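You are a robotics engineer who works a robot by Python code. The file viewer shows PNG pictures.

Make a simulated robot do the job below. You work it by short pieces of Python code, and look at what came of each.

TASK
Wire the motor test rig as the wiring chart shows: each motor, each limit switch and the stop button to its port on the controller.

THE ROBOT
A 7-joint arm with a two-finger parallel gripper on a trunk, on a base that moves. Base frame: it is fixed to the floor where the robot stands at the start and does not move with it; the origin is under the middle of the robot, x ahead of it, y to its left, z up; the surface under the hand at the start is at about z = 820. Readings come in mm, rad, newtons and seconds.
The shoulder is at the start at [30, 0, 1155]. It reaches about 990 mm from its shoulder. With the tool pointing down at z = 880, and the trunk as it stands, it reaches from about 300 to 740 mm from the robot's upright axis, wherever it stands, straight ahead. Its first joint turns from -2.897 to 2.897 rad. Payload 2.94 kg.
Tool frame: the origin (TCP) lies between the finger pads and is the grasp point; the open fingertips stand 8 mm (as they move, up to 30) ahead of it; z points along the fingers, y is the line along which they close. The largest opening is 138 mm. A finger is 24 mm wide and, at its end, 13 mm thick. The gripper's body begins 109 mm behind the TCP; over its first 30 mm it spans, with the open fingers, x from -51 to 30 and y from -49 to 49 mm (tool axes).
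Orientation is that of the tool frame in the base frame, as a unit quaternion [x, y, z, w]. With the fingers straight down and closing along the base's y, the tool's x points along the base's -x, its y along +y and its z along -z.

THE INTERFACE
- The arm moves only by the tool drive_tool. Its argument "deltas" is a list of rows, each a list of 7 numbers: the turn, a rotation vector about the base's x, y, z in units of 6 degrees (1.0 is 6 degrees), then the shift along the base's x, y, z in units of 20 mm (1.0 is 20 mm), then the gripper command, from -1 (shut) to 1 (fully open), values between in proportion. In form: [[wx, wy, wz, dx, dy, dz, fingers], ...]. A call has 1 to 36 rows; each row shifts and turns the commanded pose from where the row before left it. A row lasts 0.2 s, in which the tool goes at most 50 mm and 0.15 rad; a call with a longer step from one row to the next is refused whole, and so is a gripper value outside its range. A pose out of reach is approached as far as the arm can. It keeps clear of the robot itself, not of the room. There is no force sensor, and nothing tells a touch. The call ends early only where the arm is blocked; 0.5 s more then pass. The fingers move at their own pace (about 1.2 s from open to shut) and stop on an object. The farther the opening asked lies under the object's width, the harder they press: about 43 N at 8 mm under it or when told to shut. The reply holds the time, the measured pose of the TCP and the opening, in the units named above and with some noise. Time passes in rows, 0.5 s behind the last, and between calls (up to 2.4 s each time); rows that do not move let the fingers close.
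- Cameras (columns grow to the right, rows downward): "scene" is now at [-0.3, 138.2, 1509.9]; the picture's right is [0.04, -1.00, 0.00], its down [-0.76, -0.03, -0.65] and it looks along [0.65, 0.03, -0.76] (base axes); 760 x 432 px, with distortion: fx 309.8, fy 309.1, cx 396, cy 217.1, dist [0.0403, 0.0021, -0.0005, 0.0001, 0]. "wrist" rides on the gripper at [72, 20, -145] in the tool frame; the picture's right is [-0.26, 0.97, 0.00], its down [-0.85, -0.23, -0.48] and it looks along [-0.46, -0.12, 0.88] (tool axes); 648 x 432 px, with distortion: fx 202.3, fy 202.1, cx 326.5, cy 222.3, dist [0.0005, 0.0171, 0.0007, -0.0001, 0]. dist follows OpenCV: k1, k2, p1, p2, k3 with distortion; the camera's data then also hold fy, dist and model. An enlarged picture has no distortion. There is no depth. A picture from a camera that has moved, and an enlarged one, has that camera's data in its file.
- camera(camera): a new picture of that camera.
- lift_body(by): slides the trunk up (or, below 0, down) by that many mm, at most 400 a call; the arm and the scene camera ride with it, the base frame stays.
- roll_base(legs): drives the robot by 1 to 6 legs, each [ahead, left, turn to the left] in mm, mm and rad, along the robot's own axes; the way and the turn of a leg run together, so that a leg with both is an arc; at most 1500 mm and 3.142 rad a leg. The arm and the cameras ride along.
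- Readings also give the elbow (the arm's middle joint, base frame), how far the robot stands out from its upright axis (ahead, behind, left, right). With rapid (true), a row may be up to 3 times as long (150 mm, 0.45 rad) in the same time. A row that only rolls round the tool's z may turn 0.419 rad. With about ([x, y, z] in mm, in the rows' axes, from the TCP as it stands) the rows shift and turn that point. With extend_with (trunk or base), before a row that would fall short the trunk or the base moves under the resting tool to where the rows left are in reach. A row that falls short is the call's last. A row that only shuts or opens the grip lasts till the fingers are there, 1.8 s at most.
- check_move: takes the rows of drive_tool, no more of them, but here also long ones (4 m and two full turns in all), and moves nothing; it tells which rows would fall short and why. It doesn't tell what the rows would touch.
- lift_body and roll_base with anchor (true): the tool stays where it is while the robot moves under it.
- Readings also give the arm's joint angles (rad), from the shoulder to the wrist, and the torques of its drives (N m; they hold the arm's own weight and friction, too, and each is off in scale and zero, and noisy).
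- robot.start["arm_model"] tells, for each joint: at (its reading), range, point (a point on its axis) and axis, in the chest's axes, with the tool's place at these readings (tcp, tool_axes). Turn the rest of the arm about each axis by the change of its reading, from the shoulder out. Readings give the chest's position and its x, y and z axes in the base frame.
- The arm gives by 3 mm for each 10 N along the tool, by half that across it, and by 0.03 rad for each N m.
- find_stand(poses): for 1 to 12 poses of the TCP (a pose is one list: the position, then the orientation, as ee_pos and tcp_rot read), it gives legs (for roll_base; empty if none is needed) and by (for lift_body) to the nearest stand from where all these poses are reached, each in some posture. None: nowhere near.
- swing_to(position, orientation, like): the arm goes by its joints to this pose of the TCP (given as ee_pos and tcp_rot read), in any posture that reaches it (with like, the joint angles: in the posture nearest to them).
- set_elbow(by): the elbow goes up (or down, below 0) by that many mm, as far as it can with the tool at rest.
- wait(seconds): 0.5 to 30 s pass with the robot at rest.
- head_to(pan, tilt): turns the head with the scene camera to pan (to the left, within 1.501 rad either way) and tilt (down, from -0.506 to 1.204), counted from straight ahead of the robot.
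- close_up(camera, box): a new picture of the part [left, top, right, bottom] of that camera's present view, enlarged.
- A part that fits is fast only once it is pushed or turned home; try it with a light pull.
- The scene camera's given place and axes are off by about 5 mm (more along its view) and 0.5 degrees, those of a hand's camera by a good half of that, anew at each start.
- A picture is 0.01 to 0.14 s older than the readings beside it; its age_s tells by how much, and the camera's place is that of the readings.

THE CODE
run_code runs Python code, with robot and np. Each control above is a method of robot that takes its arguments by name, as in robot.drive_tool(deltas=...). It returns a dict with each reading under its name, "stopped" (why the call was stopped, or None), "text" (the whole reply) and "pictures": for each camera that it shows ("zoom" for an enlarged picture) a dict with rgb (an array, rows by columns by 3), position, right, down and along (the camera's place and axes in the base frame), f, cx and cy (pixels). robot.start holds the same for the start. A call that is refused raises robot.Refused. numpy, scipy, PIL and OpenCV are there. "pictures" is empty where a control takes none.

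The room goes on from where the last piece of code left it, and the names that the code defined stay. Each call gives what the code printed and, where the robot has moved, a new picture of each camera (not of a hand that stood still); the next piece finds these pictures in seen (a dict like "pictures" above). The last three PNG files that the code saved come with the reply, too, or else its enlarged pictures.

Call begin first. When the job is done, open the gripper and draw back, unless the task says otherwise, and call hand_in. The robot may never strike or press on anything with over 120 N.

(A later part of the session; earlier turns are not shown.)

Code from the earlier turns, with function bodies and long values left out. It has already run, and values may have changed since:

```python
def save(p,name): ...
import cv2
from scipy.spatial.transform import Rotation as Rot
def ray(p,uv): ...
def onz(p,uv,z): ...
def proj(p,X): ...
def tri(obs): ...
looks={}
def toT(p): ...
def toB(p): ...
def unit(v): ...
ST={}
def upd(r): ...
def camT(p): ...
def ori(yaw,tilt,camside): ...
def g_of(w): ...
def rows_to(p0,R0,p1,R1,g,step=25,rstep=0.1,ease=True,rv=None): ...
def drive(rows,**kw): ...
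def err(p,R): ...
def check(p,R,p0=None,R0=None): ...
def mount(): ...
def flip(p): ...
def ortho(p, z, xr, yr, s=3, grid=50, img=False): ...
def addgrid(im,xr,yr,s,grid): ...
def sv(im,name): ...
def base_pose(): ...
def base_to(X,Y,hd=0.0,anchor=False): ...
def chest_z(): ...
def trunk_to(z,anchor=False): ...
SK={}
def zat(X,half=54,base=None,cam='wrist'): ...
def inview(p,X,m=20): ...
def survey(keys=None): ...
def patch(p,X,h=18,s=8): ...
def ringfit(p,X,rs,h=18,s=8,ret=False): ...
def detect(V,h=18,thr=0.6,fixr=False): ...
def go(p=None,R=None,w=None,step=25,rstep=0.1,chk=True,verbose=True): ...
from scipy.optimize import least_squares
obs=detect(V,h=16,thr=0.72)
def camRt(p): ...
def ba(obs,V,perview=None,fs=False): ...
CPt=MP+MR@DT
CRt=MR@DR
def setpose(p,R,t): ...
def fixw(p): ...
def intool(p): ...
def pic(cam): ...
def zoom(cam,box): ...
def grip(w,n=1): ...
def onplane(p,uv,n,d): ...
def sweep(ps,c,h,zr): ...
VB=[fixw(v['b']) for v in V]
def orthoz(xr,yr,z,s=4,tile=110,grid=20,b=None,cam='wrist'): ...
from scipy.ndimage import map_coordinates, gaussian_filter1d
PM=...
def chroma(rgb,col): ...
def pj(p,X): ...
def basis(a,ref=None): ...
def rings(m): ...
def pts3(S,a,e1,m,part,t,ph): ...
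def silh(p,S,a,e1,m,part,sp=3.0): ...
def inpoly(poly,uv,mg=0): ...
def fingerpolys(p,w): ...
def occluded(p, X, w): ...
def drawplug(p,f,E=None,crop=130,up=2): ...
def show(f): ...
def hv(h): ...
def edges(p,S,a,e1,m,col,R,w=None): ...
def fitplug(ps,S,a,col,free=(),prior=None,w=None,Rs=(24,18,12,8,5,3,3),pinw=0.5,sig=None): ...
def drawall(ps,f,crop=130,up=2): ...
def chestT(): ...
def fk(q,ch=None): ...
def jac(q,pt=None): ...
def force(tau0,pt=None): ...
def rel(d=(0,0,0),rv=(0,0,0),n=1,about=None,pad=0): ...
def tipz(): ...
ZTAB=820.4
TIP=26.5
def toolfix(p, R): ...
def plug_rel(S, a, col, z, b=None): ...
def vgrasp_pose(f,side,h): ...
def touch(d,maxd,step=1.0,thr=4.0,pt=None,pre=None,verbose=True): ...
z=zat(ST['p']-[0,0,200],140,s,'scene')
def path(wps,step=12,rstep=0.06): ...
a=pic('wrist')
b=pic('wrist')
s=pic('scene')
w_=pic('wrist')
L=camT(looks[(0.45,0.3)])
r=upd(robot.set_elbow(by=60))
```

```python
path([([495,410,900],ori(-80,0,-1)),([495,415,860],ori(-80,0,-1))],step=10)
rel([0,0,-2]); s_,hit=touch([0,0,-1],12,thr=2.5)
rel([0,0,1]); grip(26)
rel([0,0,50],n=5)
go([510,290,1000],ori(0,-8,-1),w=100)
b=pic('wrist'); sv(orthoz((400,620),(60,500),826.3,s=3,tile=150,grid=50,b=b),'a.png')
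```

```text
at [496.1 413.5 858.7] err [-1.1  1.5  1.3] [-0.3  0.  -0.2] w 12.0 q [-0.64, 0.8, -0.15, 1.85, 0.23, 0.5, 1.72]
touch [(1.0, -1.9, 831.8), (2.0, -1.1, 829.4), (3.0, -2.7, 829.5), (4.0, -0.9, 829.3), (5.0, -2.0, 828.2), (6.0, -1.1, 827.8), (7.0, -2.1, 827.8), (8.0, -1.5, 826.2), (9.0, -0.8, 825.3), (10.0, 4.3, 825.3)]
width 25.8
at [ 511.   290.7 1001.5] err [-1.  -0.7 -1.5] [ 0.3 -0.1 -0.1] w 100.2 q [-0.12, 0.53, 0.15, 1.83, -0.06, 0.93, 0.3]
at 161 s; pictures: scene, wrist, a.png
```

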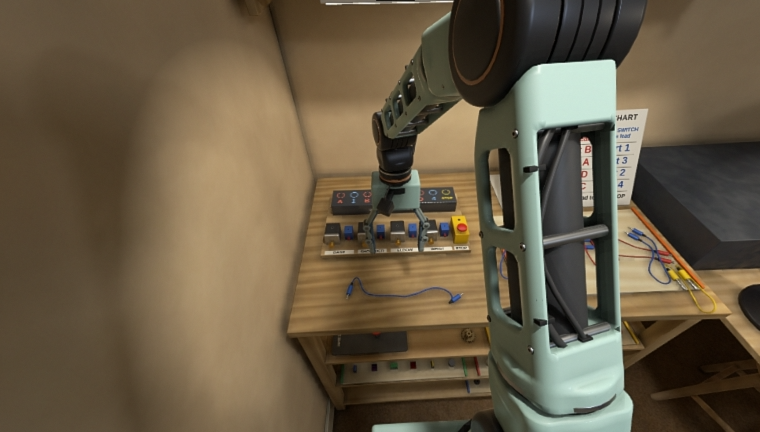

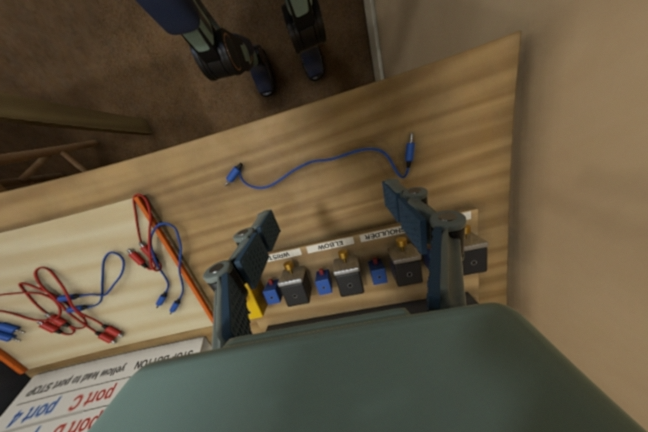

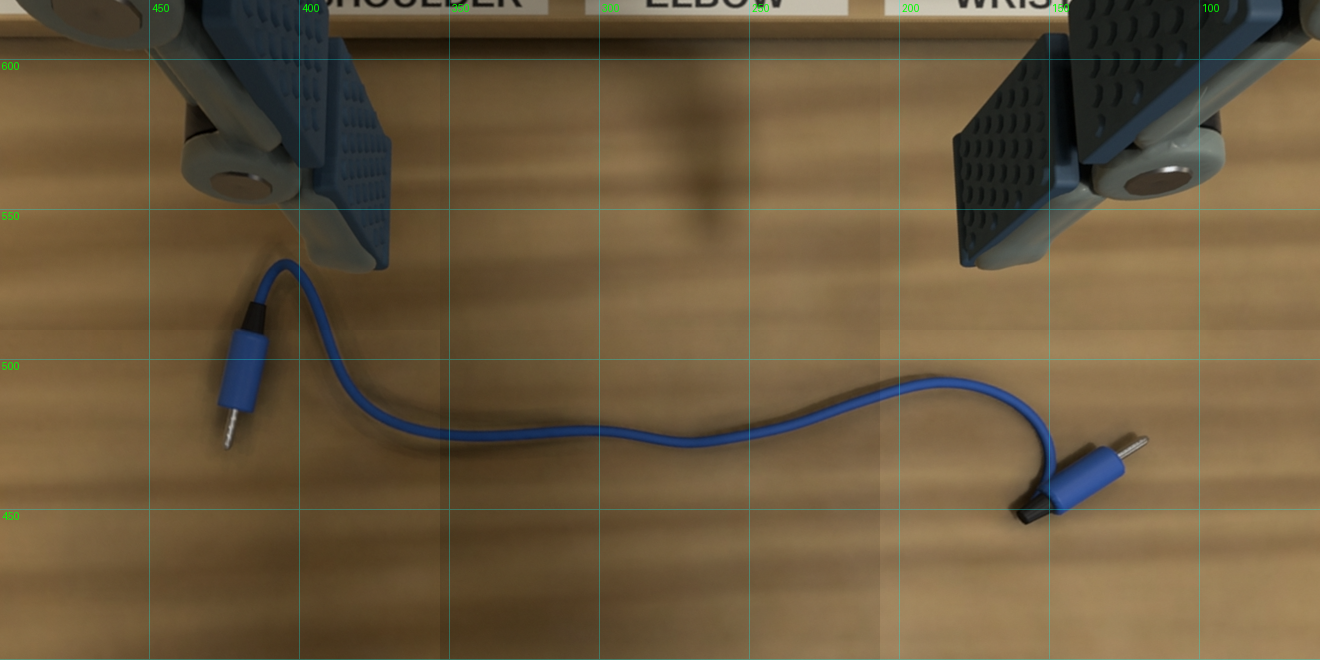

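```python
RR={k:[float(np.median([o[5] for o in obs if o[1]==k]))] for k in SK}; print(RR)
USED=set()
def pnp(b=None,keys_=None,nmax=5,verbose=True,extra=()):
    b=b or pic('wrist'); cand=[]
    for k in (keys_ or SK):
        if k in USED: continue
        X=SK[k]
        if not inview(b,X,14) or proj(b,X)[1]>300: continue
        if occluded(b,X[None]+np.array([[0,0,0],[4,4,0],[-4,-4,0],[4,-4,0],[-4,4,0]]),ST['w']).any(): continue
        d=X-b['position']
        if -d[2]/np.linalg.norm(d)<0.2: continue
        cand.append((np.linalg.norm(d),k))
    cand.sort(); zs=list(extra); O=[]; n0=len(zs)
    for _,k in cand:
        X=SK[k]; zz=[z for z in zs if inview(z,X,45)]
        if not zz:
            if len(zs)-n0>=nmax: continue
            zs.append(zat(X,54,b)); zz=[zs[-1]]
        r=ringfit(zz[0],X,RR[k],h=14)
        if r[0]>0.7: z=zz[0]; uv=pj(z,r[2]); O.append((k,X,(uv-[z['cx'],z['cy']])/z['f'],r[0]))
    return solve_pnp(b,O,verbose)
def solve_pnp(b,O,verbose=True):
    R,t=camRt(b)
    if not O:
        if verbose: print('pnp: nothing')
        return b
    X=np.array([o[1] for o in O]); N=np.array([o[2] for o in O])
    def e(x): c=(X-t-x[:3])@(Rot.from_rotvec(x[3:]).as_matrix()@R); return (c[:,:2]/c[:,2:]-N)*1213
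    s=least_squares(lambda x:np.r_[e(x).ravel()/0.25,x[:3]/0.8,x[3:]/0.0012],np.zeros(6),loss='soft_l1',f_scale=3,x_scale=[1,1,1,.003,.003,.003])
    x=s.x; Rn=Rot.from_rotvec(x[3:]).as_matrix()@R; tn=t+x[:3]
    q=setpose(b,Rn,tn); q['tR']=Rn@CRt.T; q['tp']=tn-q['tR']@CPt; q['pnp']=len(O)
    if verbose: print('pnp',[o[0] for o in O],'dt',np.round(x[:3],2).tolist(),'dr',np.round(np.degrees(x[3:]),2).tolist(),'res',round(float(np.abs(e(x)).max()),2),'tp-ee',np.round(q['tp']-ST['p'],1).tolist())
    return q
def like(z,b):
    q=setpose(z,*camRt(b)); q['tp']=b['tp']; q['tR']=b['tR']; return q
SA=np.array([483.5,421.5,826.3]); SB=np.array([466.5,129.5,826.3])
PA=[];PB=[]
for P,R in [([510,290,960],ori(0,0,-1)),([540,130,930],ori(0,0,-1)),([560,400,930],ori(0,0,-1))]:
    go(P,R); b=pnp()
    if inview(b,SA) and P[1]>200: PA.append(like(zat(SA-hv(168)*8,base=b),b))
    if inview(b,SB) and P[1]<350: PB.append(like(zat(SB-hv(-58)*8,base=b),b))
fa=fitplug(PA,SA,hv(168),'b',pinw=0); show(fa)
fb=fitplug(PB,SB,hv(-58),'b',pinw=0); show(fb)
sv(np.vstack([drawall(PA,fa),drawall(PB,fb)]),'a.png')
```

```text
{'B': [3.65], '2': [2.65], 'C': [3.65], '3': [2.65], 'D': [3.65], '4': [2.65], 'mB': [3.65], 'sB': [2.65], 'mS': [3.65], 'sS': [2.65], 'mE': [3.65], 'sE': [2.65], 'mW': [3.65], 'sW': [2.65], 'st': [4.1], '1': [2.65], 'A': [3.65], 'S': [4.1]}
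at [511.5 290.2 958.8] err [-1.5 -0.2  1.2] [-0.3  0.4 -0. ] w 100.2 q [-0.15, 0.52, 0.13, 1.99, -0.1, 0.63, 0.35]
pnp ['mE', 'mS', 'sS', 'sE', 'mW'] dt [0.23, -0.21, 0.89] dr [-0.01, -0.03, 0.01] res 0.09 tp-ee [-0.3, 0.5, -0.4]
at [539.9 128.5 929.9] err [0.1 1.5 0.1] [-0.2 -0.3 -0. ] w 100.2 q [0.19, 0.62, 0.11, 1.92, -0.1, 0.61, -0.02]
pnp ['mW', 'sW', 'sS', 'mS', 'sB'] dt [0.06, 1.34, 0.13] dr [0.03, -0.01, 0.04] res 0.12 tp-ee [-0.5, 0.1, -0.4]
at [558.1 401.1 930.5] err [ 1.9 -1.1 -0.5] [ 0.3 -0.2  0.1] w 100.2 q [-0.36, 0.74, 0.1, 1.66, -0.11, 0.74, 0.52]
pnp ['mS', 'mB', 'sB', 'sS', 'mE'] dt [0.54, -0.55, 0.53] dr [-0.04, -0.02, 0.03] res 0.09 tp-ee [0.5, 0.2, -0.3]
S [483.01, 421.41, 825.89] a [-0.974, 0.223, -0.026] head 167.1 n 327 med 0.71 {'rb': 5.85, 'Lb': 24.6, 'rp': 1.7, 'Lp': 13.3, 'ct': 2.5, 'rt': 0.9}
S [465.61, 129.7, 826.75] a [0.538, -0.843, -0.028] head -57.4 n 276 med 0.46 {'rb': 5.85, 'Lb': 24.6, 'rp': 1.7, 'Lp': 13.3, 'ct': 2.5, 'rt': 0.9}
at 167 s; pictures: scene, wrist, a.png
```

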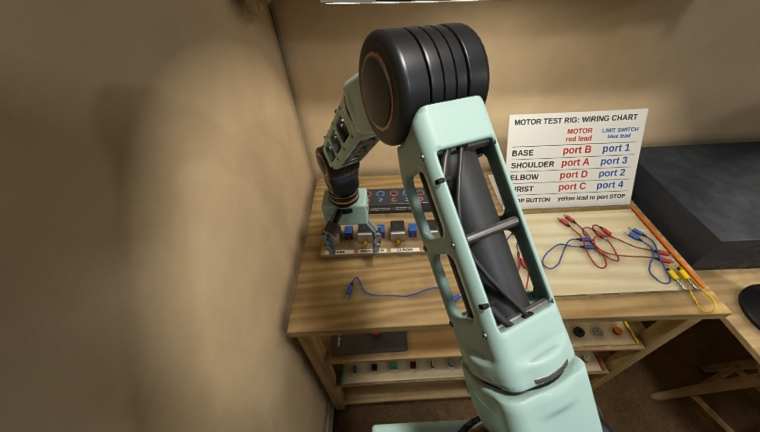

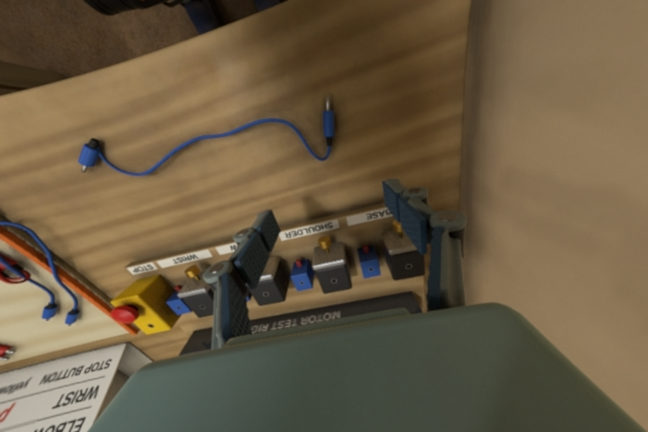

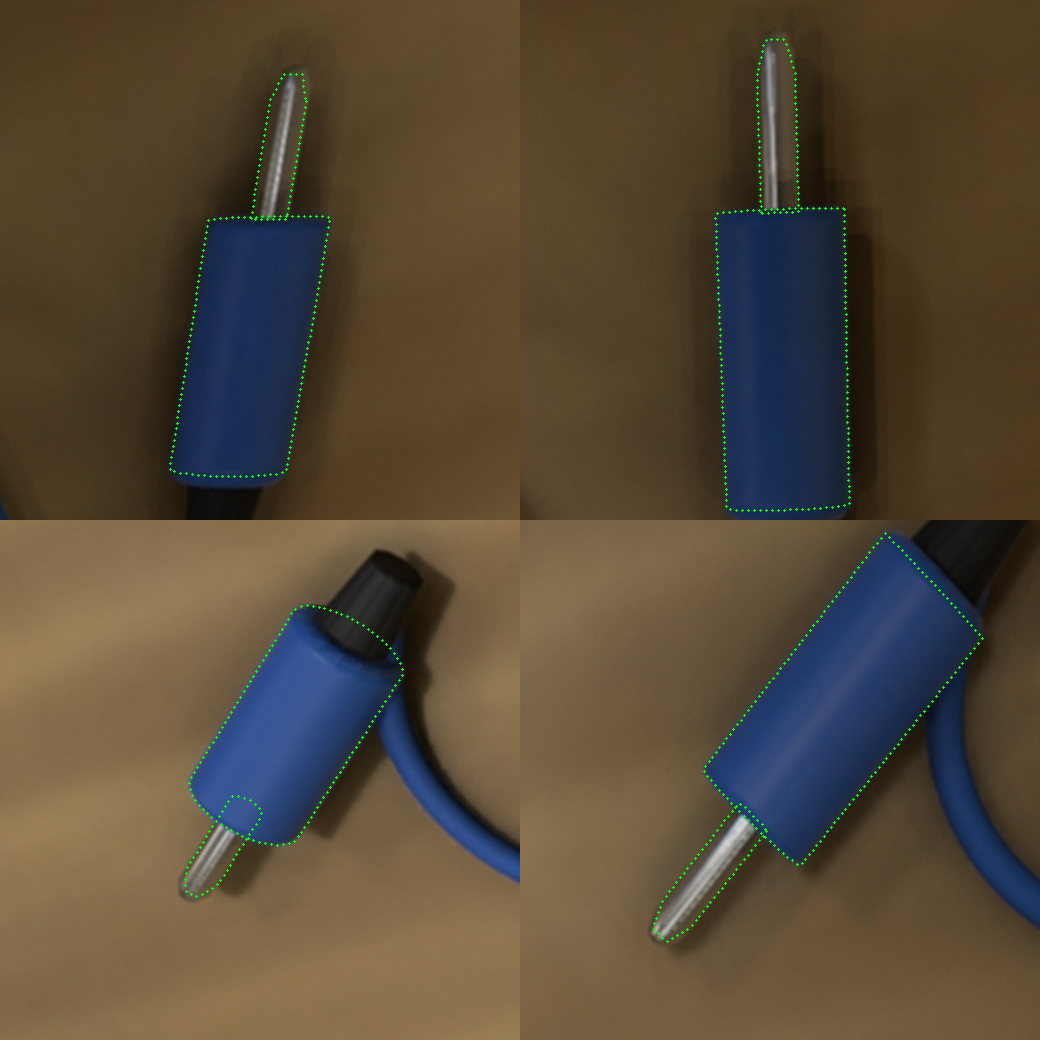

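```python
def rings(m):
    c=0.5
    return {'body':[(-m['Lb'],m['rb']-c),(-m['Lb']+c,m['rb']),(-c,m['rb']),(0,m['rb']-c)],'pin':[(0,m['rp']),(m['Lp']-m['ct'],m['rp']),(m['Lp'],m['rt'])],'rel':[(-m['Lb']-10,2.8),(-m['Lb'],4.0)]}
for ps,ff in((PA,fa),(PB,fb)):
    g=fitplug(ps,ff['S'],ff['a'],'b',free=('rb','Lb'),pinw=0,Rs=(6,4,3,3)); show(g)
PM['b'].update(rb=5.9,Lb=25.2,Lp=13.5)
fa=fitplug(PA,fa['S'],fa['a'],'b',pinw=0,Rs=(6,4,3)); show(fa)
def head(a): return np.degrees(np.arctan2(a[1],a[0]))
def agrasp_pose(f,ang,zc,back=20.0):
    a=unit([f['a'][0],f['a'][1],0]); R=ori(head(a),ang,1); C=f['S']-a*back; C[2]=zc
    return C-R@np.array([-12,0,TIP]),R
def elbow(): return toT(ST['r']['elbow'])
P,R=agrasp_pose(fa,48,ZTAB+25); print(P)
go([520,400,960],ori(-13,-20,-1),w=26)
go(P+[0,0,40],R); print(elbow())
go(P,R,step=10)
b=pic('wrist'); p,f=plug_rel(fa['S'],fa['a'],'b',826.3,b); show(f)
P2,R2=agrasp_pose(f,48,ZTAB+25); print(P2-p['tp'],np.degrees(Rot.from_matrix(R2@p['tR'].T).as_rotvec()))
sv(np.hstack([drawall([p],f,crop=108),p['rgb'][:432]]),'a.png')
s=pic('scene'); sv(zat(ST['p']+[50,0,30],90,s,'scene')['rgb'],'b.png')
```

```text
S [482.91, 421.45, 825.83] a [-0.975, 0.22, -0.018] head 167.3 n 330 med 0.26 {'rb': 5.97, 'Lb': 25.51, 'rp': 1.7, 'Lp': 13.3, 'ct': 2.5, 'rt': 0.9}
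S [465.77, 129.51, 827.04] a [0.54, -0.842, 0.004] head -57.3 n 283 med 0.25 {'rb': 5.91, 'Lb': 25.36, 'rp': 1.7, 'Lp': 13.3, 'ct': 2.5, 'rt': 0.9}
S [482.96, 421.44, 825.85] a [-0.975, 0.222, -0.023] head 167.2 n 331 med 0.48 {'rb': 5.9, 'Lb': 25.2, 'rp': 1.7, 'Lp': 13.5, 'ct': 2.5, 'rt': 0.9}
[513.8 414.4 872. ]
at [521.1 400.7 958.2] err [-1.1 -0.7  1.8] [0.3 0.1 0.2] w 25.7 q [-0.26, 0.81, 0.16, 1.49, 0.09, 1.13, 0.57]
at [513.4 414.9 914.5] err [ 0.5 -0.5 -2.5] [-0.3  0.1  0. ] w 25.7 q [-0.19, 1.28, 0.23, 0.92, 0.2, 1.68, 0.52]
[ 427.1  249.3 1270. ]
at [515.7 413.6 870.1] err [-1.9  0.8  1.9] [-0.2  0.2 -0.1] w 25.7 q [-0.2, 1.37, 0.22, 0.85, 0.19, 1.65, 0.5]
S [482.04, 420.93, 826.32] a [-0.977, 0.214, -0.0] head 167.6 n 148 med 0.72 {'rb': 5.9, 'Lb': 25.2, 'rp': 1.7, 'Lp': 13.5, 'ct': 2.5, 'rt': 0.9}
[-0.9  1.1  1.6] [-0.3  0.1  0.5]
at 172 s; pictures: scene, wrist, a.png, b.png
```

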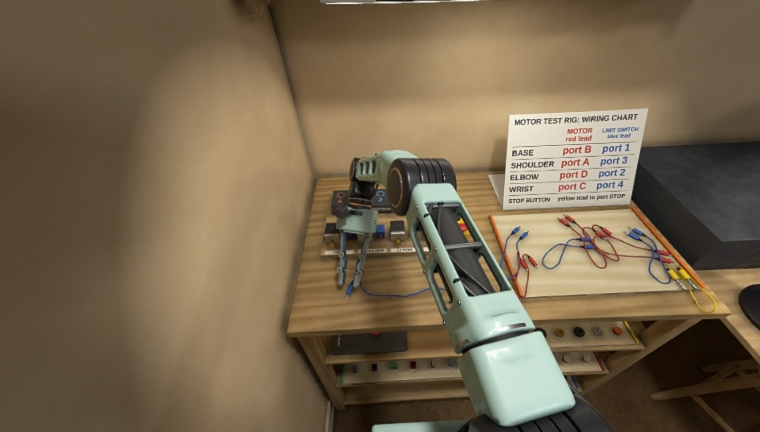

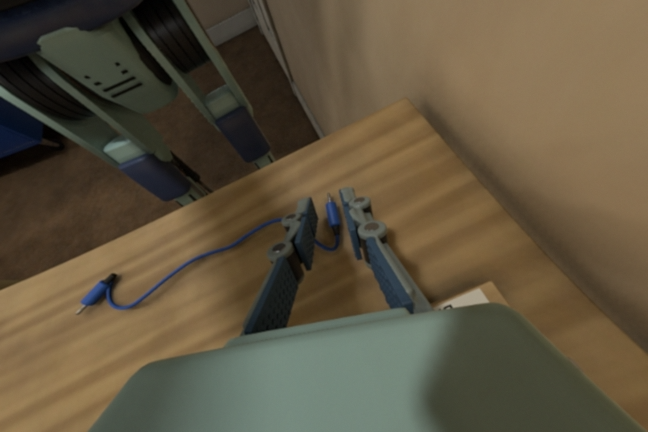

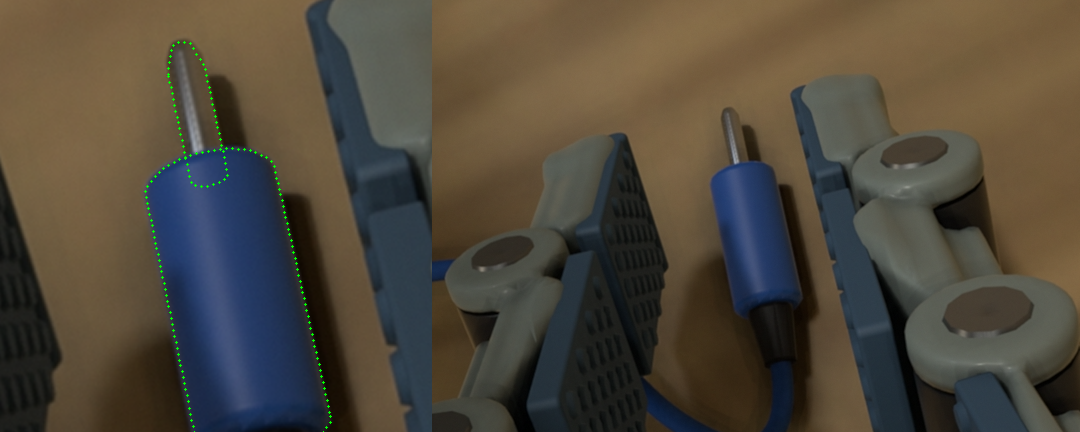

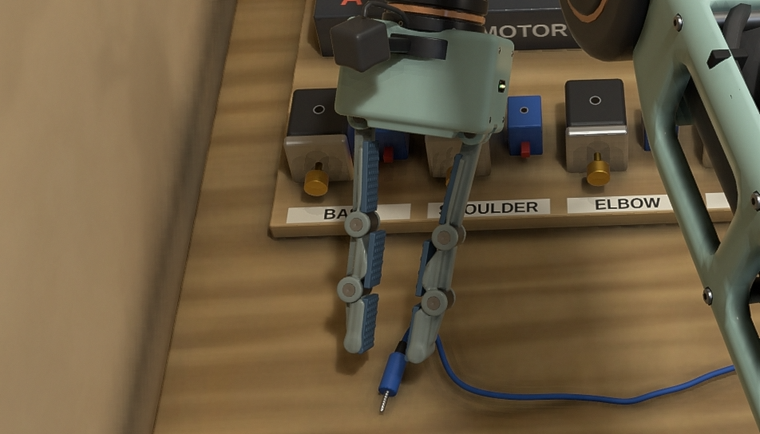

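```python
PM['b'].update(rb=5.95,Lb=25.45)
def C1(): return ST['p']+ST['R']@np.array([-12,0,TIP])
grip(17)
rel(np.r_[(P2-p['tp'])[:2],0],rv=np.degrees(Rot.from_matrix(R2@p['tR'].T).as_rotvec()))
rel([0,0,-(C1()[2]-ZTAB-8)],n=4)
p,f=plug_rel(f['S'],f['a'],'b',826.3); show(f)
P2,R2=agrasp_pose(f,48,ZTAB+8); d=P2-p['tp']; print(d,C1())
rel([d[0],d[1],-2]); 
s_,hit=touch([0,0,-1],9,thr=3.0,pt=C1())
print(C1())
rel([0,0,1.3]); print(C1())
p1=zat(f['S']-f['a']*8)
grip(0)
p2=zat(f['S']-f['a']*8)
def totool(f,p): return (f['S']-p['tp'])@p['tR'],f['a']@p['tR']
f2=fitplug([p2],f['S'],f['a'],'b',prior=lambda S_,a_:[(S_[2]-826.3)*20,a_[2]*300],pinw=0,w=ST['w']); show(f2); print(totool(f2,p2))
rel([0,0,40],n=5)
p3=zat(ST['p']+ST['R']@np.array([0,0,30]))
sv(np.hstack([p1['rgb'],p2['rgb'],p3['rgb']]),'a.png'); print(ST['w'])
s=pic('scene'); sv(zat(ST['p']+[0,0,-10],63,s,'scene')['rgb'],'b.png')
```

```text
width 16.9
S [482.11, 421.4, 826.3] a [-0.973, 0.231, -0.0] head 166.6 n 107 med 0.7 {'rb': 5.95, 'Lb': 25.45, 'rp': 1.7, 'Lp': 13.5, 'ct': 2.5, 'rt': 0.9}
[ 1.6 -0.5  1.4] [502.3 416.5 827.4]
touch [(1.0, 0.3, 825.9), (2.0, 0.4, 824.2), (3.0, 0.2, 822.2), (4.0, -0.9, 822.7), (5.0, -0.3, 822.7), (6.0, 2.7, 822.6), (7.0, 5.7, 822.5)]
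[503.9 415.7 821.9]
[503.9 415.9 821.9]
width 12.1
S [481.64, 421.16, 826.3] a [-0.986, 0.165, 0.0] head 170.5 n 91 med 0.7 {'rb': 5.95, 'Lb': 25.45, 'rp': 1.7, 'Lp': 13.5, 'ct': 2.5, 'rt': 0.9}
(array([ 5.2, -0.3, 38.6]), array([ 0.7, -0. ,  0.7]))
12.1
at 181 s; pictures: scene, wrist, a.png, b.png
```

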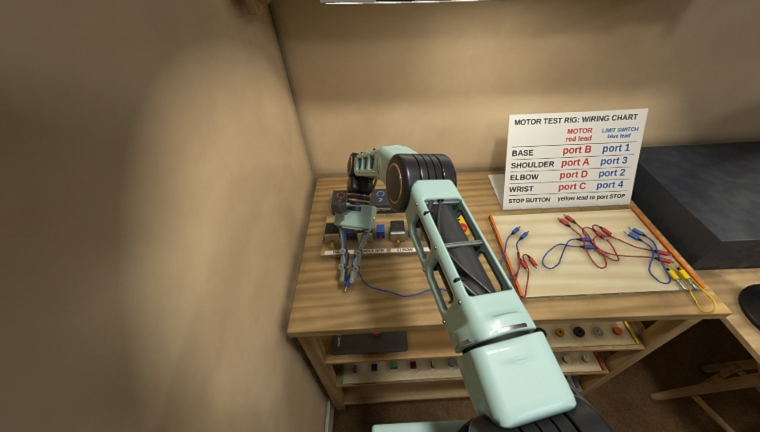

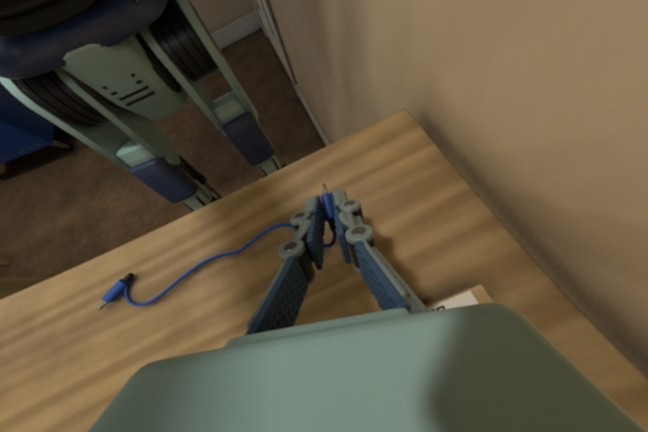

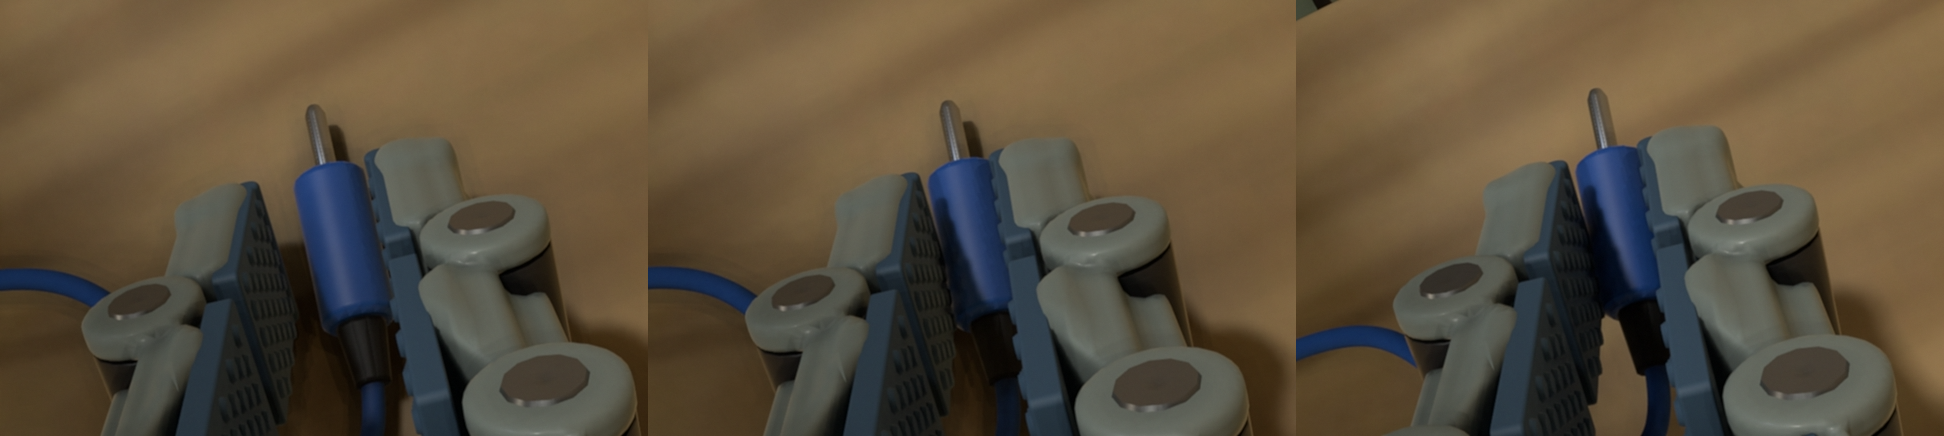

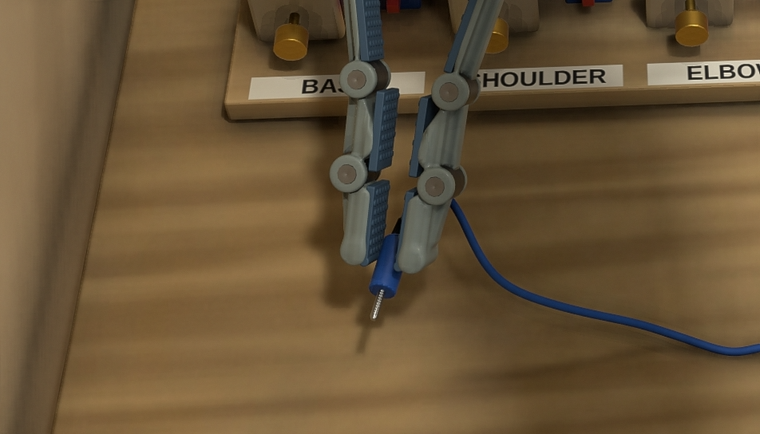

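```python
HS,HA=totool(f2,p2)
def inhand(col,HS,HA,verbose=True,yw=3.0,p=None):
    b=pic('wrist'); p=p or zat(b['tp']+b['tR']@(HS+HA*2),base=b); pt=intool(p); pt['tp']=np.zeros(3); pt['tR']=np.eye(3)
    f=fitplug([pt],HS,HA,col,prior=lambda S_,a_:[(S_-a_*20)[1]*yw,a_[1]*yw*20],pinw=0,w=ST['w'],Rs=(14,10,6,4,3,3))
    if verbose: print('inhand S',np.round(f['S'],2).tolist(),'ang',round(np.degrees(np.arctan2(f['a'][0],f['a'][2])),2),'ay',round(np.degrees(f['a'][1]),2),'tip',np.round(f['tip'],2).tolist(),'n',f['n'],'med',round(f['med'],2))
    return f,pt
print(HS.tolist(),np.degrees(np.arctan2(HA[0],HA[2])))
h,pt=inhand('b',HS,HA); h0,_=inhand('b',HS,HA,yw=0.01)
go([530,400,960],ori(-13,-20,-1),step=10,rstep=0.06)
go([570,350,970],ori(10,42,-1),step=10,rstep=0.06)
h,pt=inhand('b',HS,HA); h0,_=inhand('b',HS,HA,yw=0.01)
go([620,330,960],ori(55,42,-1),step=10,rstep=0.06); print(elbow())
h,pt=inhand('b',HS,HA); h0,_=inhand('b',HS,HA,yw=0.01)
sv(np.hstack([drawall([pt],h,crop=108),pt['rgb'][:432]]),'a.png')
s=pic('scene'); zs_=zat(ST['p']+ST['R']@HS,63,s,'scene'); sv(zs_['rgb'],'b.png')
```

```text
[5.172100149139611, -0.25435919732096995, 38.57104733880516] 41.88009516189329
inhand S [5.42, -0.24, 39.22] ang 50.49 ay -1.22 tip [15.83, -0.53, 47.81] n 88 med 1.12
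inhand S [5.6, -0.19, 38.29] ang 48.28 ay -2.0 tip [15.67, -0.66, 47.27] n 89 med 0.71
at [530.9 398.6 960.7] err [-0.9  1.4 -0.7] [ 0.3 -0.2  0.3] w 12.1 q [-0.24, 0.84, 0.18, 1.44, 0.07, 1.16, 0.58]
at [567.1 352.  971.2] err [ 2.9 -2.  -1.2] [ 0.1  0.2 -0. ] w 12.1 q [-1.04, 0.62, -0.68, 2.34, -0.22, -0.41, 0.66]
inhand S [5.52, -0.1, 38.47] ang 48.68 ay -0.61 tip [15.66, -0.25, 47.38] n 81 med 0.48
inhand S [5.93, 0.03, 36.69] ang 45.29 ay -1.66 tip [15.52, -0.36, 46.19] n 83 med 0.51
at [622.7 330.  959.7] err [-2.7  0.   0.3] [ 0.2  0.1 -0.4] w 11.6 q [-0.42, 0.74, -0.5, 2.01, -1.4, -0.85, 0.77]
[ 326.4  271.7 1443.4]
inhand S [4.94, -0.08, 38.81] ang 42.87 ay -0.05 tip [14.12, -0.09, 48.71] n 66 med 0.49
inhand S [4.53, -0.21, 39.99] ang 43.25 ay 0.26 tip [13.78, -0.15, 49.82] n 67 med 0.46
at 192 s; pictures: scene, wrist, a.png, b.png
```

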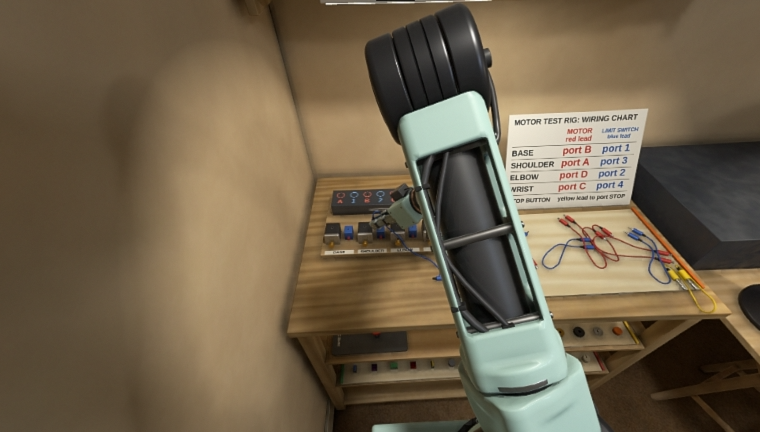

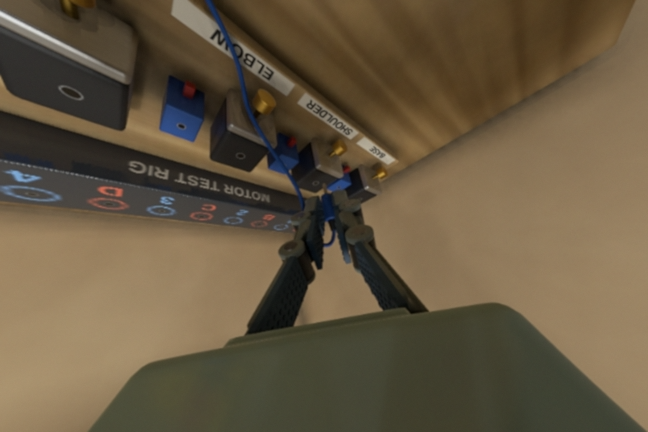

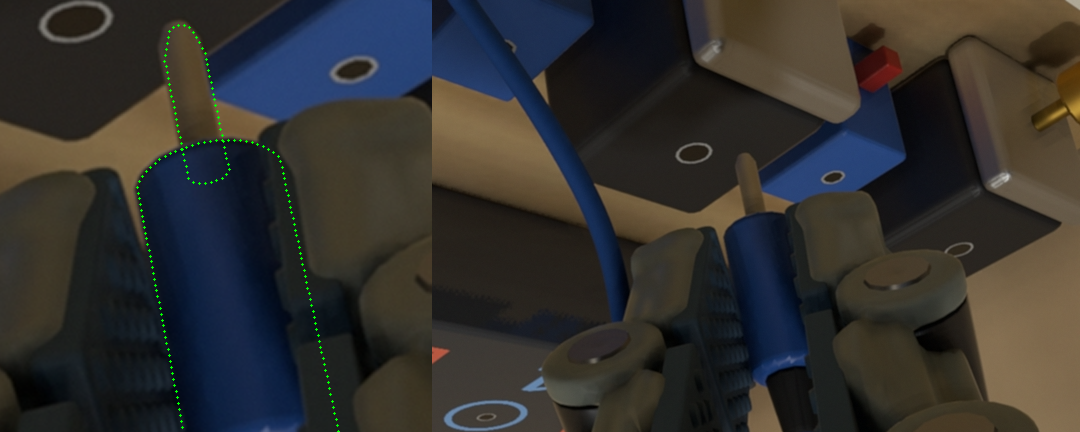

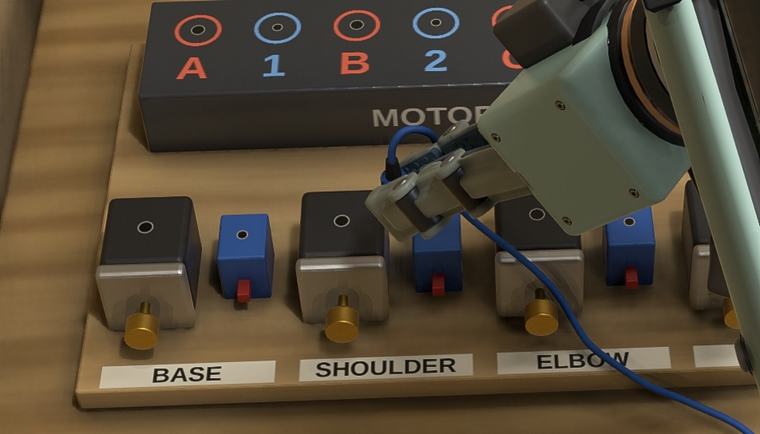

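```python
for c in PM: PM[c].setdefault('rr',3.7)
def rings(m):
    c=0.5
    return {'body':[(-m['Lb'],m['rb']-c),(-m['Lb']+c,m['rb']),(-c,m['rb']),(0,m['rb']-c)],'pin':[(0,m['rp']),(m['Lp']-m['ct'],m['rp']),(m['Lp']-0.25,m['rt']),(m['Lp'],m['rt']*0.55)],'rel':[(-m['Lb']-10,2.8),(-m['Lb'],m['rr']+0.2)],'base':[(-m['Lb'],m['rr']),(-m['Lb'],m['rr'])]}
def edges(p,S,a,e1,m,col,R,w=None):
    out=[]; sil={k:silh(p,S,a,e1,m,k,sp=(3.0 if k!='pin' else 1.5)) for k in('body','pin','rel')}
    if '_c' not in p or p['_c'][0]!=col: p['_c']=(col,cv2.GaussianBlur(chroma(p['rgb'],col),(0,0),0.8),cv2.GaussianBlur(np.log(np.asarray(p['rgb'],np.float32)+20),(0,0),0.8))
    H,W=p['rgb'].shape[:2]
    for part in('body','pin','base'):
        if part=='pin' and R>6: continue
        if part=='base':
            v=p['position']-(S-a*m['Lb'])
            if v@a>-0.1*np.linalg.norm(v): continue
            f1,f2=basis(a,e1); P=np.arctan2(v@f2,v@f1)+np.radians(np.linspace(-50,50,17)); T=np.zeros(17)
            uv=pj(p,pts3(S,a,e1,m,part,T,P)); N=np.tile(unit(pj(p,S-a*(m['Lb']+1))-pj(p,S-a*m['Lb'])),(17,1))
        else: T,P,N,poly=sil[part]
        X=pts3(S,a,e1,m,part,T,P); uv=pj(p,X)
        ok=(uv[:,0]>R+2)&(uv[:,0]<W-R-2)&(uv[:,1]>R+2)&(uv[:,1]<H-R-2)
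        for o in {'body':('pin','rel'),'pin':('body',),'base':()}[part]: ok&=~inpoly(sil[o][3],uv,3)
        if part=='pin': ok&=(T>0.75)|(np.arange(len(T))%3==0)
        if w is not None: ok&=~occluded(p,X,w)
        T,P,N,uv=T[ok],P[ok],N[ok],uv[ok]
        if not len(T): continue
        ds=np.arange(-R-1,R+1.01,0.25); q=uv[:,None,:]+ds[None,:,None]*N[:,None,:]
        smp=lambda im: map_coordinates(im,[q[...,1],q[...,0]],order=1)
        dg=lambda im: gaussian_filter1d(smp(im),2,axis=1,order=1)*4
        if part!='pin': g=-dg(p['_c'][1]); thr=0.02
        else: L=p['_c'][2]; g=np.abs(dg(L.mean(2)))*0.7+1.5*np.abs(dg(L[...,0]-L[...,2])); thr=0.06
        i=(g*np.exp(-0.5*(ds/(R*0.8))**2))[:,4:-4].argmax(1)+4; k=np.arange(len(i))
        for _ in range(3): i=np.clip(i+(g[k,i+1]>g[k,i]).astype(int)-(g[k,i-1]>g[k,i]).astype(int),1,len(ds)-2)
        ok=g[k,i]>thr
        out.append((part,T[ok],P[ok],N[ok],q[k,i][ok]))
    return out
def tl(p):
    q=intool(p); q['tp']=np.zeros(3); q['tR']=np.eye(3); return q
def ang(a): return np.degrees(np.arctan2(a[0],a[2]))
def fit_hand(pt,col,S,a,piv,pw=8.0,yw=3.0,free=(),aw=None,w=None,verbose=True,pinw=0.8):
    def prior(S_,a_):
        n=np.array([a_[2],0,-a_[0]]); r=[(S_-a_*20)[1]*yw,a_[1]*yw*20,(piv-S_)@n*pw]
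        if aw: r.append((ang(a_)-aw)*20)
        return r
    f=fitplug([pt],S,a,col,prior=prior,pinw=pinw,w=w or ST['w'],Rs=(14,10,6,4,3,3),free=free)
    n=np.array([f['a'][2],0,-f['a'][0]])
    if verbose: print('hand S',np.round(f['S'],2).tolist(),'ang',round(ang(f['a']),2),'ay',round(np.degrees(f['a'][1]),2),'tip',np.round(f['tip'],2).tolist(),'pivoff',round((piv-f['S'])@n,2),'back',round((f['S']-piv)@f['a'],1),'n',f['n'],'med',round(f['med'],2),{k:round(f['m'][k],2) for k in free})
    return f
def pivot(angd,h=4.4): 
    t=np.radians(angd); return np.array([-12,0,TIP])+h*np.array([np.sin(t),0,-np.cos(t)])
PIV=pivot(48); print(PIV)
g=fit_hand(tl(p2),'b',HS,HA,PIV,free=('Lp','Lb','rp'),aw=42,w=12)
g=fit_hand(tl(p2),'b',HS,HA,PIV,w=12); ims=[drawall([tl(p2)],g)]
g=fit_hand(tl(p3),'b',HS,HA,PIV,w=12); ims.append(drawall([tl(p3)],g))
g=fit_hand(pt,'b',HS,HA,PIV); ims.append(drawall([pt],g))
g=fit_hand(pt,'b',HS,HA,PIV,pw=0.01)
sv(np.hstack(ims),'a.png')
```

```text
[-8.7  0.  23.6]
hand S [5.1, -0.05, 38.91] ang 42.0 ay -0.69 tip [14.38, -0.21, 49.21] pivoff -0.0 back 20.7 n 109 med 0.48 {'Lp': 13.87, 'Lb': 26.16, 'rp': 1.48}
hand S [5.51, -0.06, 37.89] ang 44.76 ay -0.71 tip [15.01, -0.23, 47.48] pivoff -0.01 back 20.2 n 108 med 0.5 {}
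hand S [5.49, -0.06, 37.88] ang 44.85 ay -1.11 tip [15.01, -0.32, 47.45] pivoff 0.02 back 20.2 n 113 med 0.5 {}
hand S [5.74, 0.05, 37.34] ang 46.45 ay -0.75 tip [15.53, -0.13, 46.64] pivoff 0.02 back 20.0 n 108 med 0.49 {}
hand S [5.32, -0.1, 38.56] ang 47.39 ay -0.46 tip [15.25, -0.21, 47.7] pivoff 1.54 back 20.5 n 109 med 0.48 {}
at 192 s; pictures: a.png
```

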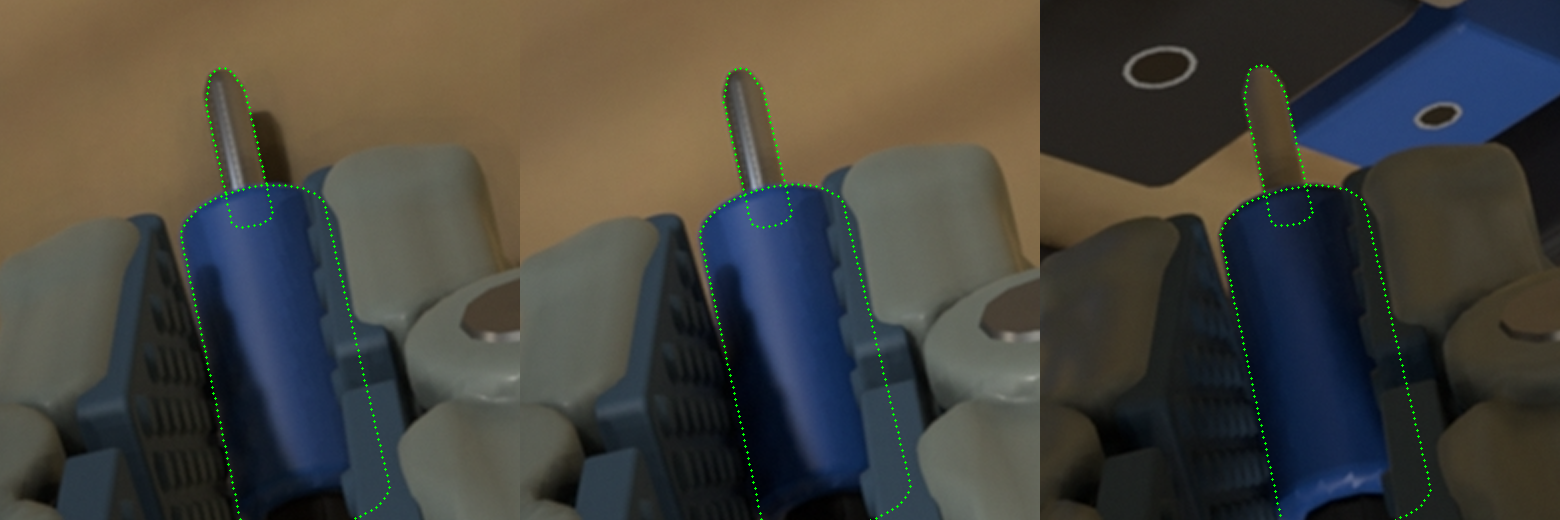

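```python
PM['b'].update(rb=5.95,Lb=26.1,Lp=13.9,rp=1.6)
H=fit_hand(pt,'b',HS,HA,PIV)
def ins_R(H,yaw):
    R=ori(yaw,ang(H['a']),-1); v=R@H['a']; c=np.cross(v,[0,0,-1.]); return Rot.from_rotvec(c*0.5).as_matrix()@R
def ins_pose(H,k,yaw,h):
    R=ins_R(H,yaw); return SK[k]+[0,0,h]-R@H['tip'],R
go([590,350,965],ori(20,42,-1),step=10,rstep=0.06)
trunk_to(960,anchor=True); print(ST['r']['stands out'],ST['q'],elbow())
upd(robot.head_to(pan=0.1,tilt=0.6))
P,R=ins_pose(H,'sB',15,35); go(P,R,step=10,rstep=0.06); print(elbow())
def look_hand(H,piv,b=None,verbose=True,pw=8.0):
    b=b or pic('wrist'); z=zat(b['tp']+b['tR']@(H['S']+H['a']*1),base=b)
    return fit_hand(tl(z),H['col'],H['S'],H['a'],piv,verbose=verbose,pw=pw),z,b
H,z,b=look_hand(H,PIV); b=pnp(b,extra=[z])
tip=b['tp']+b['tR']@H['tip']; print('tip-socket',np.round(tip-SK['sB'],2).tolist(),'axis',np.round(b['tR']@H['a'],3).tolist())
sv(np.hstack([drawall([tl(z)],H,crop=108),z['rgb'][:432]])[::-1,::-1],'a.png')
s=pic('scene'); sv(zat(SK['sB']+[0,0,40],80,s,'scene')['rgb'],'b.png')
```

```text
hand S [5.32, -0.05, 38.28] ang 43.73 ay -0.8 tip [14.93, -0.24, 48.32] pivoff 0.03 back 20.3 n 107 med 0.7 {}
at [588.4 348.9 965.4] err [ 1.6  1.1 -0.4] [-0.2 -0.2  0.2] w 11.6 q [-0.81, 0.61, -0.55, 2.29, -0.49, -0.5, 0.65]
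chest 1078.8 tcp [588.7 350.  965.2]
[570.0, 283.0, 283.0, 283.0] [-0.6  0.2 -0.4  2.3 -0.9 -0.1  0.9] [ 179.4  237.9 1421.8]
at [652.6 423.4 949.7] err [ 1.5 -0.7  1.7] [ 0.3  0.4 -0.3] w 11.6 q [-0.86, 0.48, -0.47, 2.0, -0.66, -0.06, 0.93]
[ 221.7  311.7 1384.8]
hand S [5.33, 0.04, 38.28] ang 43.76 ay -0.92 tip [14.94, -0.18, 48.32] pivoff 0.03 back 20.4 n 110 med 0.74 {}
pnp ['mS', 'sB', 'mB', 'sS', 'mE', 'sE', 'B'] dt [-0.58, -0.16, 0.7] dr [0.06, 0.01, 0.03] res 0.25 tp-ee [1.4, 0.7, 1.1]
tip-socket [0.13, 1.31, 34.46] axis [0.008, -0.014, -1.0]
at 202 s; pictures: scene, wrist, a.png, b.png
```

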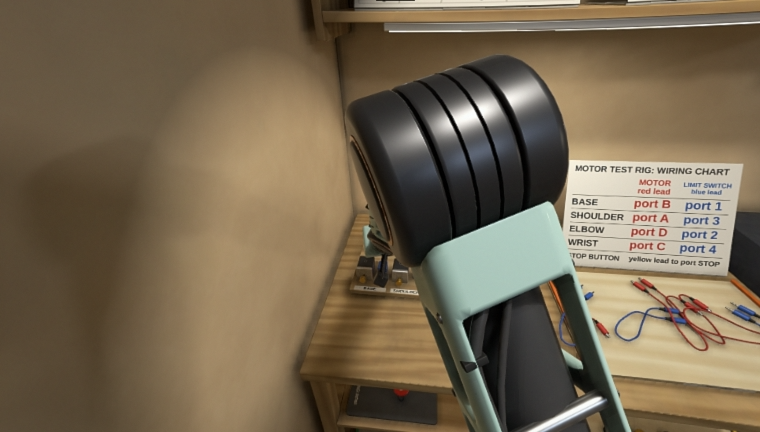

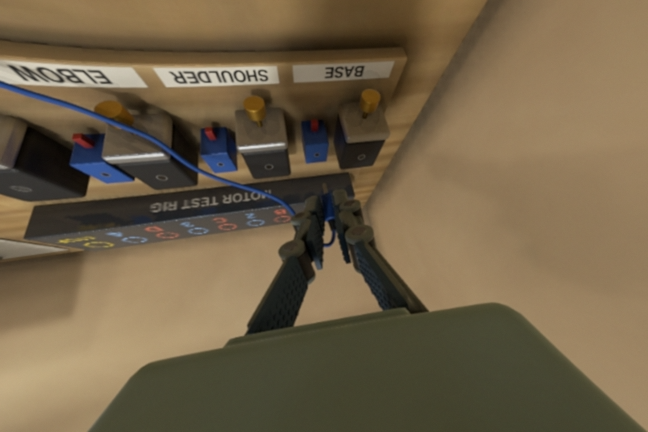

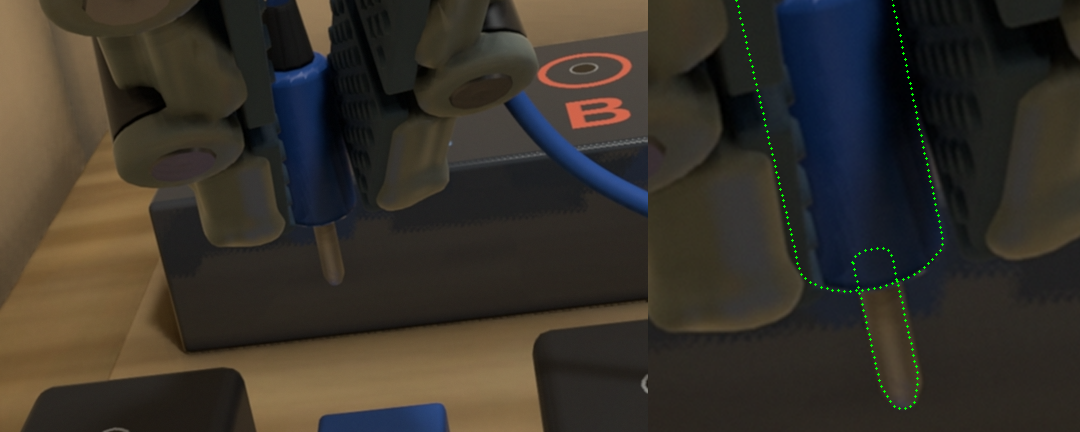

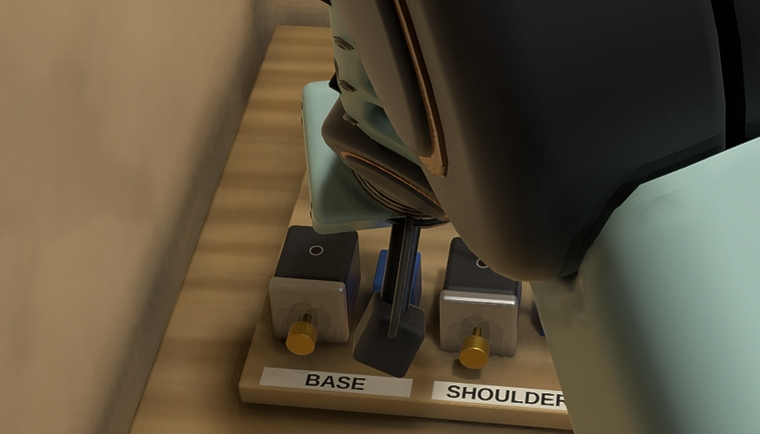

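```python
trunk_to(930,anchor=True); print(ST['r']['text'][:300] if chest_z()>960 else '',ST['q'],elbow())
def servo(H,piv,k,yaw,h,tol=0.2,n=4,refit=True,off=(0,0)):
    tgt=SK[k]+[off[0],off[1],h]
    for i in range(n+1):
        b=pic('wrist')
        if refit: H,z,b=look_hand(H,piv,b,verbose=False)
        else: z=zat(b['tp']+b['tR']@H['S'],base=b)
        b=pnp(b,extra=[z],nmax=3,verbose=False)
        tip=b['tp']+b['tR']@H['tip']; e=tgt-tip; rv=np.degrees(Rot.from_matrix(ins_R(H,yaw)@b['tR'].T).as_rotvec())
        print('servo e',np.round(e,2).tolist(),'rv',np.round(rv,1).tolist(),'ang',round(ang(H['a']),1),'tip',np.round(H['tip'],2).tolist(),'pnp',b.get('pnp'),'med',round(H['med'],2))
        if (np.linalg.norm(e[:2])<tol and abs(e[2])<0.8 and np.linalg.norm(rv)<1.2) or i==n: break
        if np.linalg.norm(rv)<0.7: rv=rv*0
        rel(e,rv=rv,n=int(max(1,np.linalg.norm(e)//5,np.linalg.norm(rv)//3)),about=tip-b['tp'],pad=1)
    return H,like(z,b),b
def viewtip(z,H,k,up=3,crop=80):
    im=cv2.resize(np.ascontiguousarray(z['rgb'].astype(np.uint8)),None,fx=up,fy=up,interpolation=cv2.INTER_CUBIC)
    im=(255*(im/255.)**0.7).astype(np.uint8)
    tip=z['tp']+z['tR']@H['tip']
    for X,c in((tip,(0,255,0)),(SK[k],(255,0,255)),(np.r_[tip[:2],SK[k][2]],(0,255,255))):
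        u,v=(pj(z,X)+.5)*up-.5; cv2.circle(im,(int(round(u)),int(round(v))),2,c,-1)
    c=(pj(z,SK[k]+[0,0,7])*up).astype(int); hh=crop*up; im=cv2.copyMakeBorder(im,hh,hh,hh,hh,cv2.BORDER_CONSTANT); c=np.clip(c,0,[im.shape[1]-2*hh,im.shape[0]-2*hh])
    return im[c[1]:c[1]+2*hh,c[0]:c[0]+2*hh][::-1,::-1]
H,z,b=servo(H,PIV,'sB',15,12,tol=1,n=2)
H,z,b=servo(H,PIV,'sB',15,3)
sv(np.hstack([viewtip(z,H,'sB'),drawall([tl(z)],H,crop=120)[::-1,::-1]]),'a.png')
```

```text
chest 929.5 tcp [653.9 423.  951.9]
 [-0.4  0.2  0.1  1.8 -0.4  0.4  0.5] [ 177.2  223.3 1275.8]
servo e [-0.01, -1.29, -23.74] rv [0.3, 0.3, -0.2] ang 43.8 tip [14.97, -0.17, 48.31] pnp 5 med 0.75
servo e [0.16, -0.44, 1.87] rv [0.0, 0.8, -0.3] ang 43.3 tip [14.76, -0.23, 48.5] pnp 5 med 0.25
servo e [0.08, -0.19, -0.75] rv [0.2, -0.1, 0.1] ang 43.3 tip [14.78, -0.21, 48.48] pnp 5 med 0.26
servo e [0.09, -0.2, -9.75] rv [0.1, -0.1, 0.1] ang 43.4 tip [14.79, -0.2, 48.48] pnp 5 med 0.27
servo e [-0.23, -0.18, -0.01] rv [0.5, -0.1, 0.1] ang 43.5 tip [14.87, -0.33, 48.45] pnp 5 med 0.34
servo e [-0.33, 0.77, -0.07] rv [0.4, -0.3, 0.0] ang 43.6 tip [14.91, -0.3, 48.4] pnp 5 med 0.26
servo e [-0.37, 0.8, -0.11] rv [0.4, -0.1, 0.1] ang 43.5 tip [14.86, -0.3, 48.44] pnp 5 med 0.27
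servo e [1.3, 0.11, -0.03] rv [0.7, -1.0, 0.1] ang 44.4 tip [15.29, -0.25, 48.12] pnp 5 med 0.5
at 209 s; pictures: scene, wrist, a.png
```

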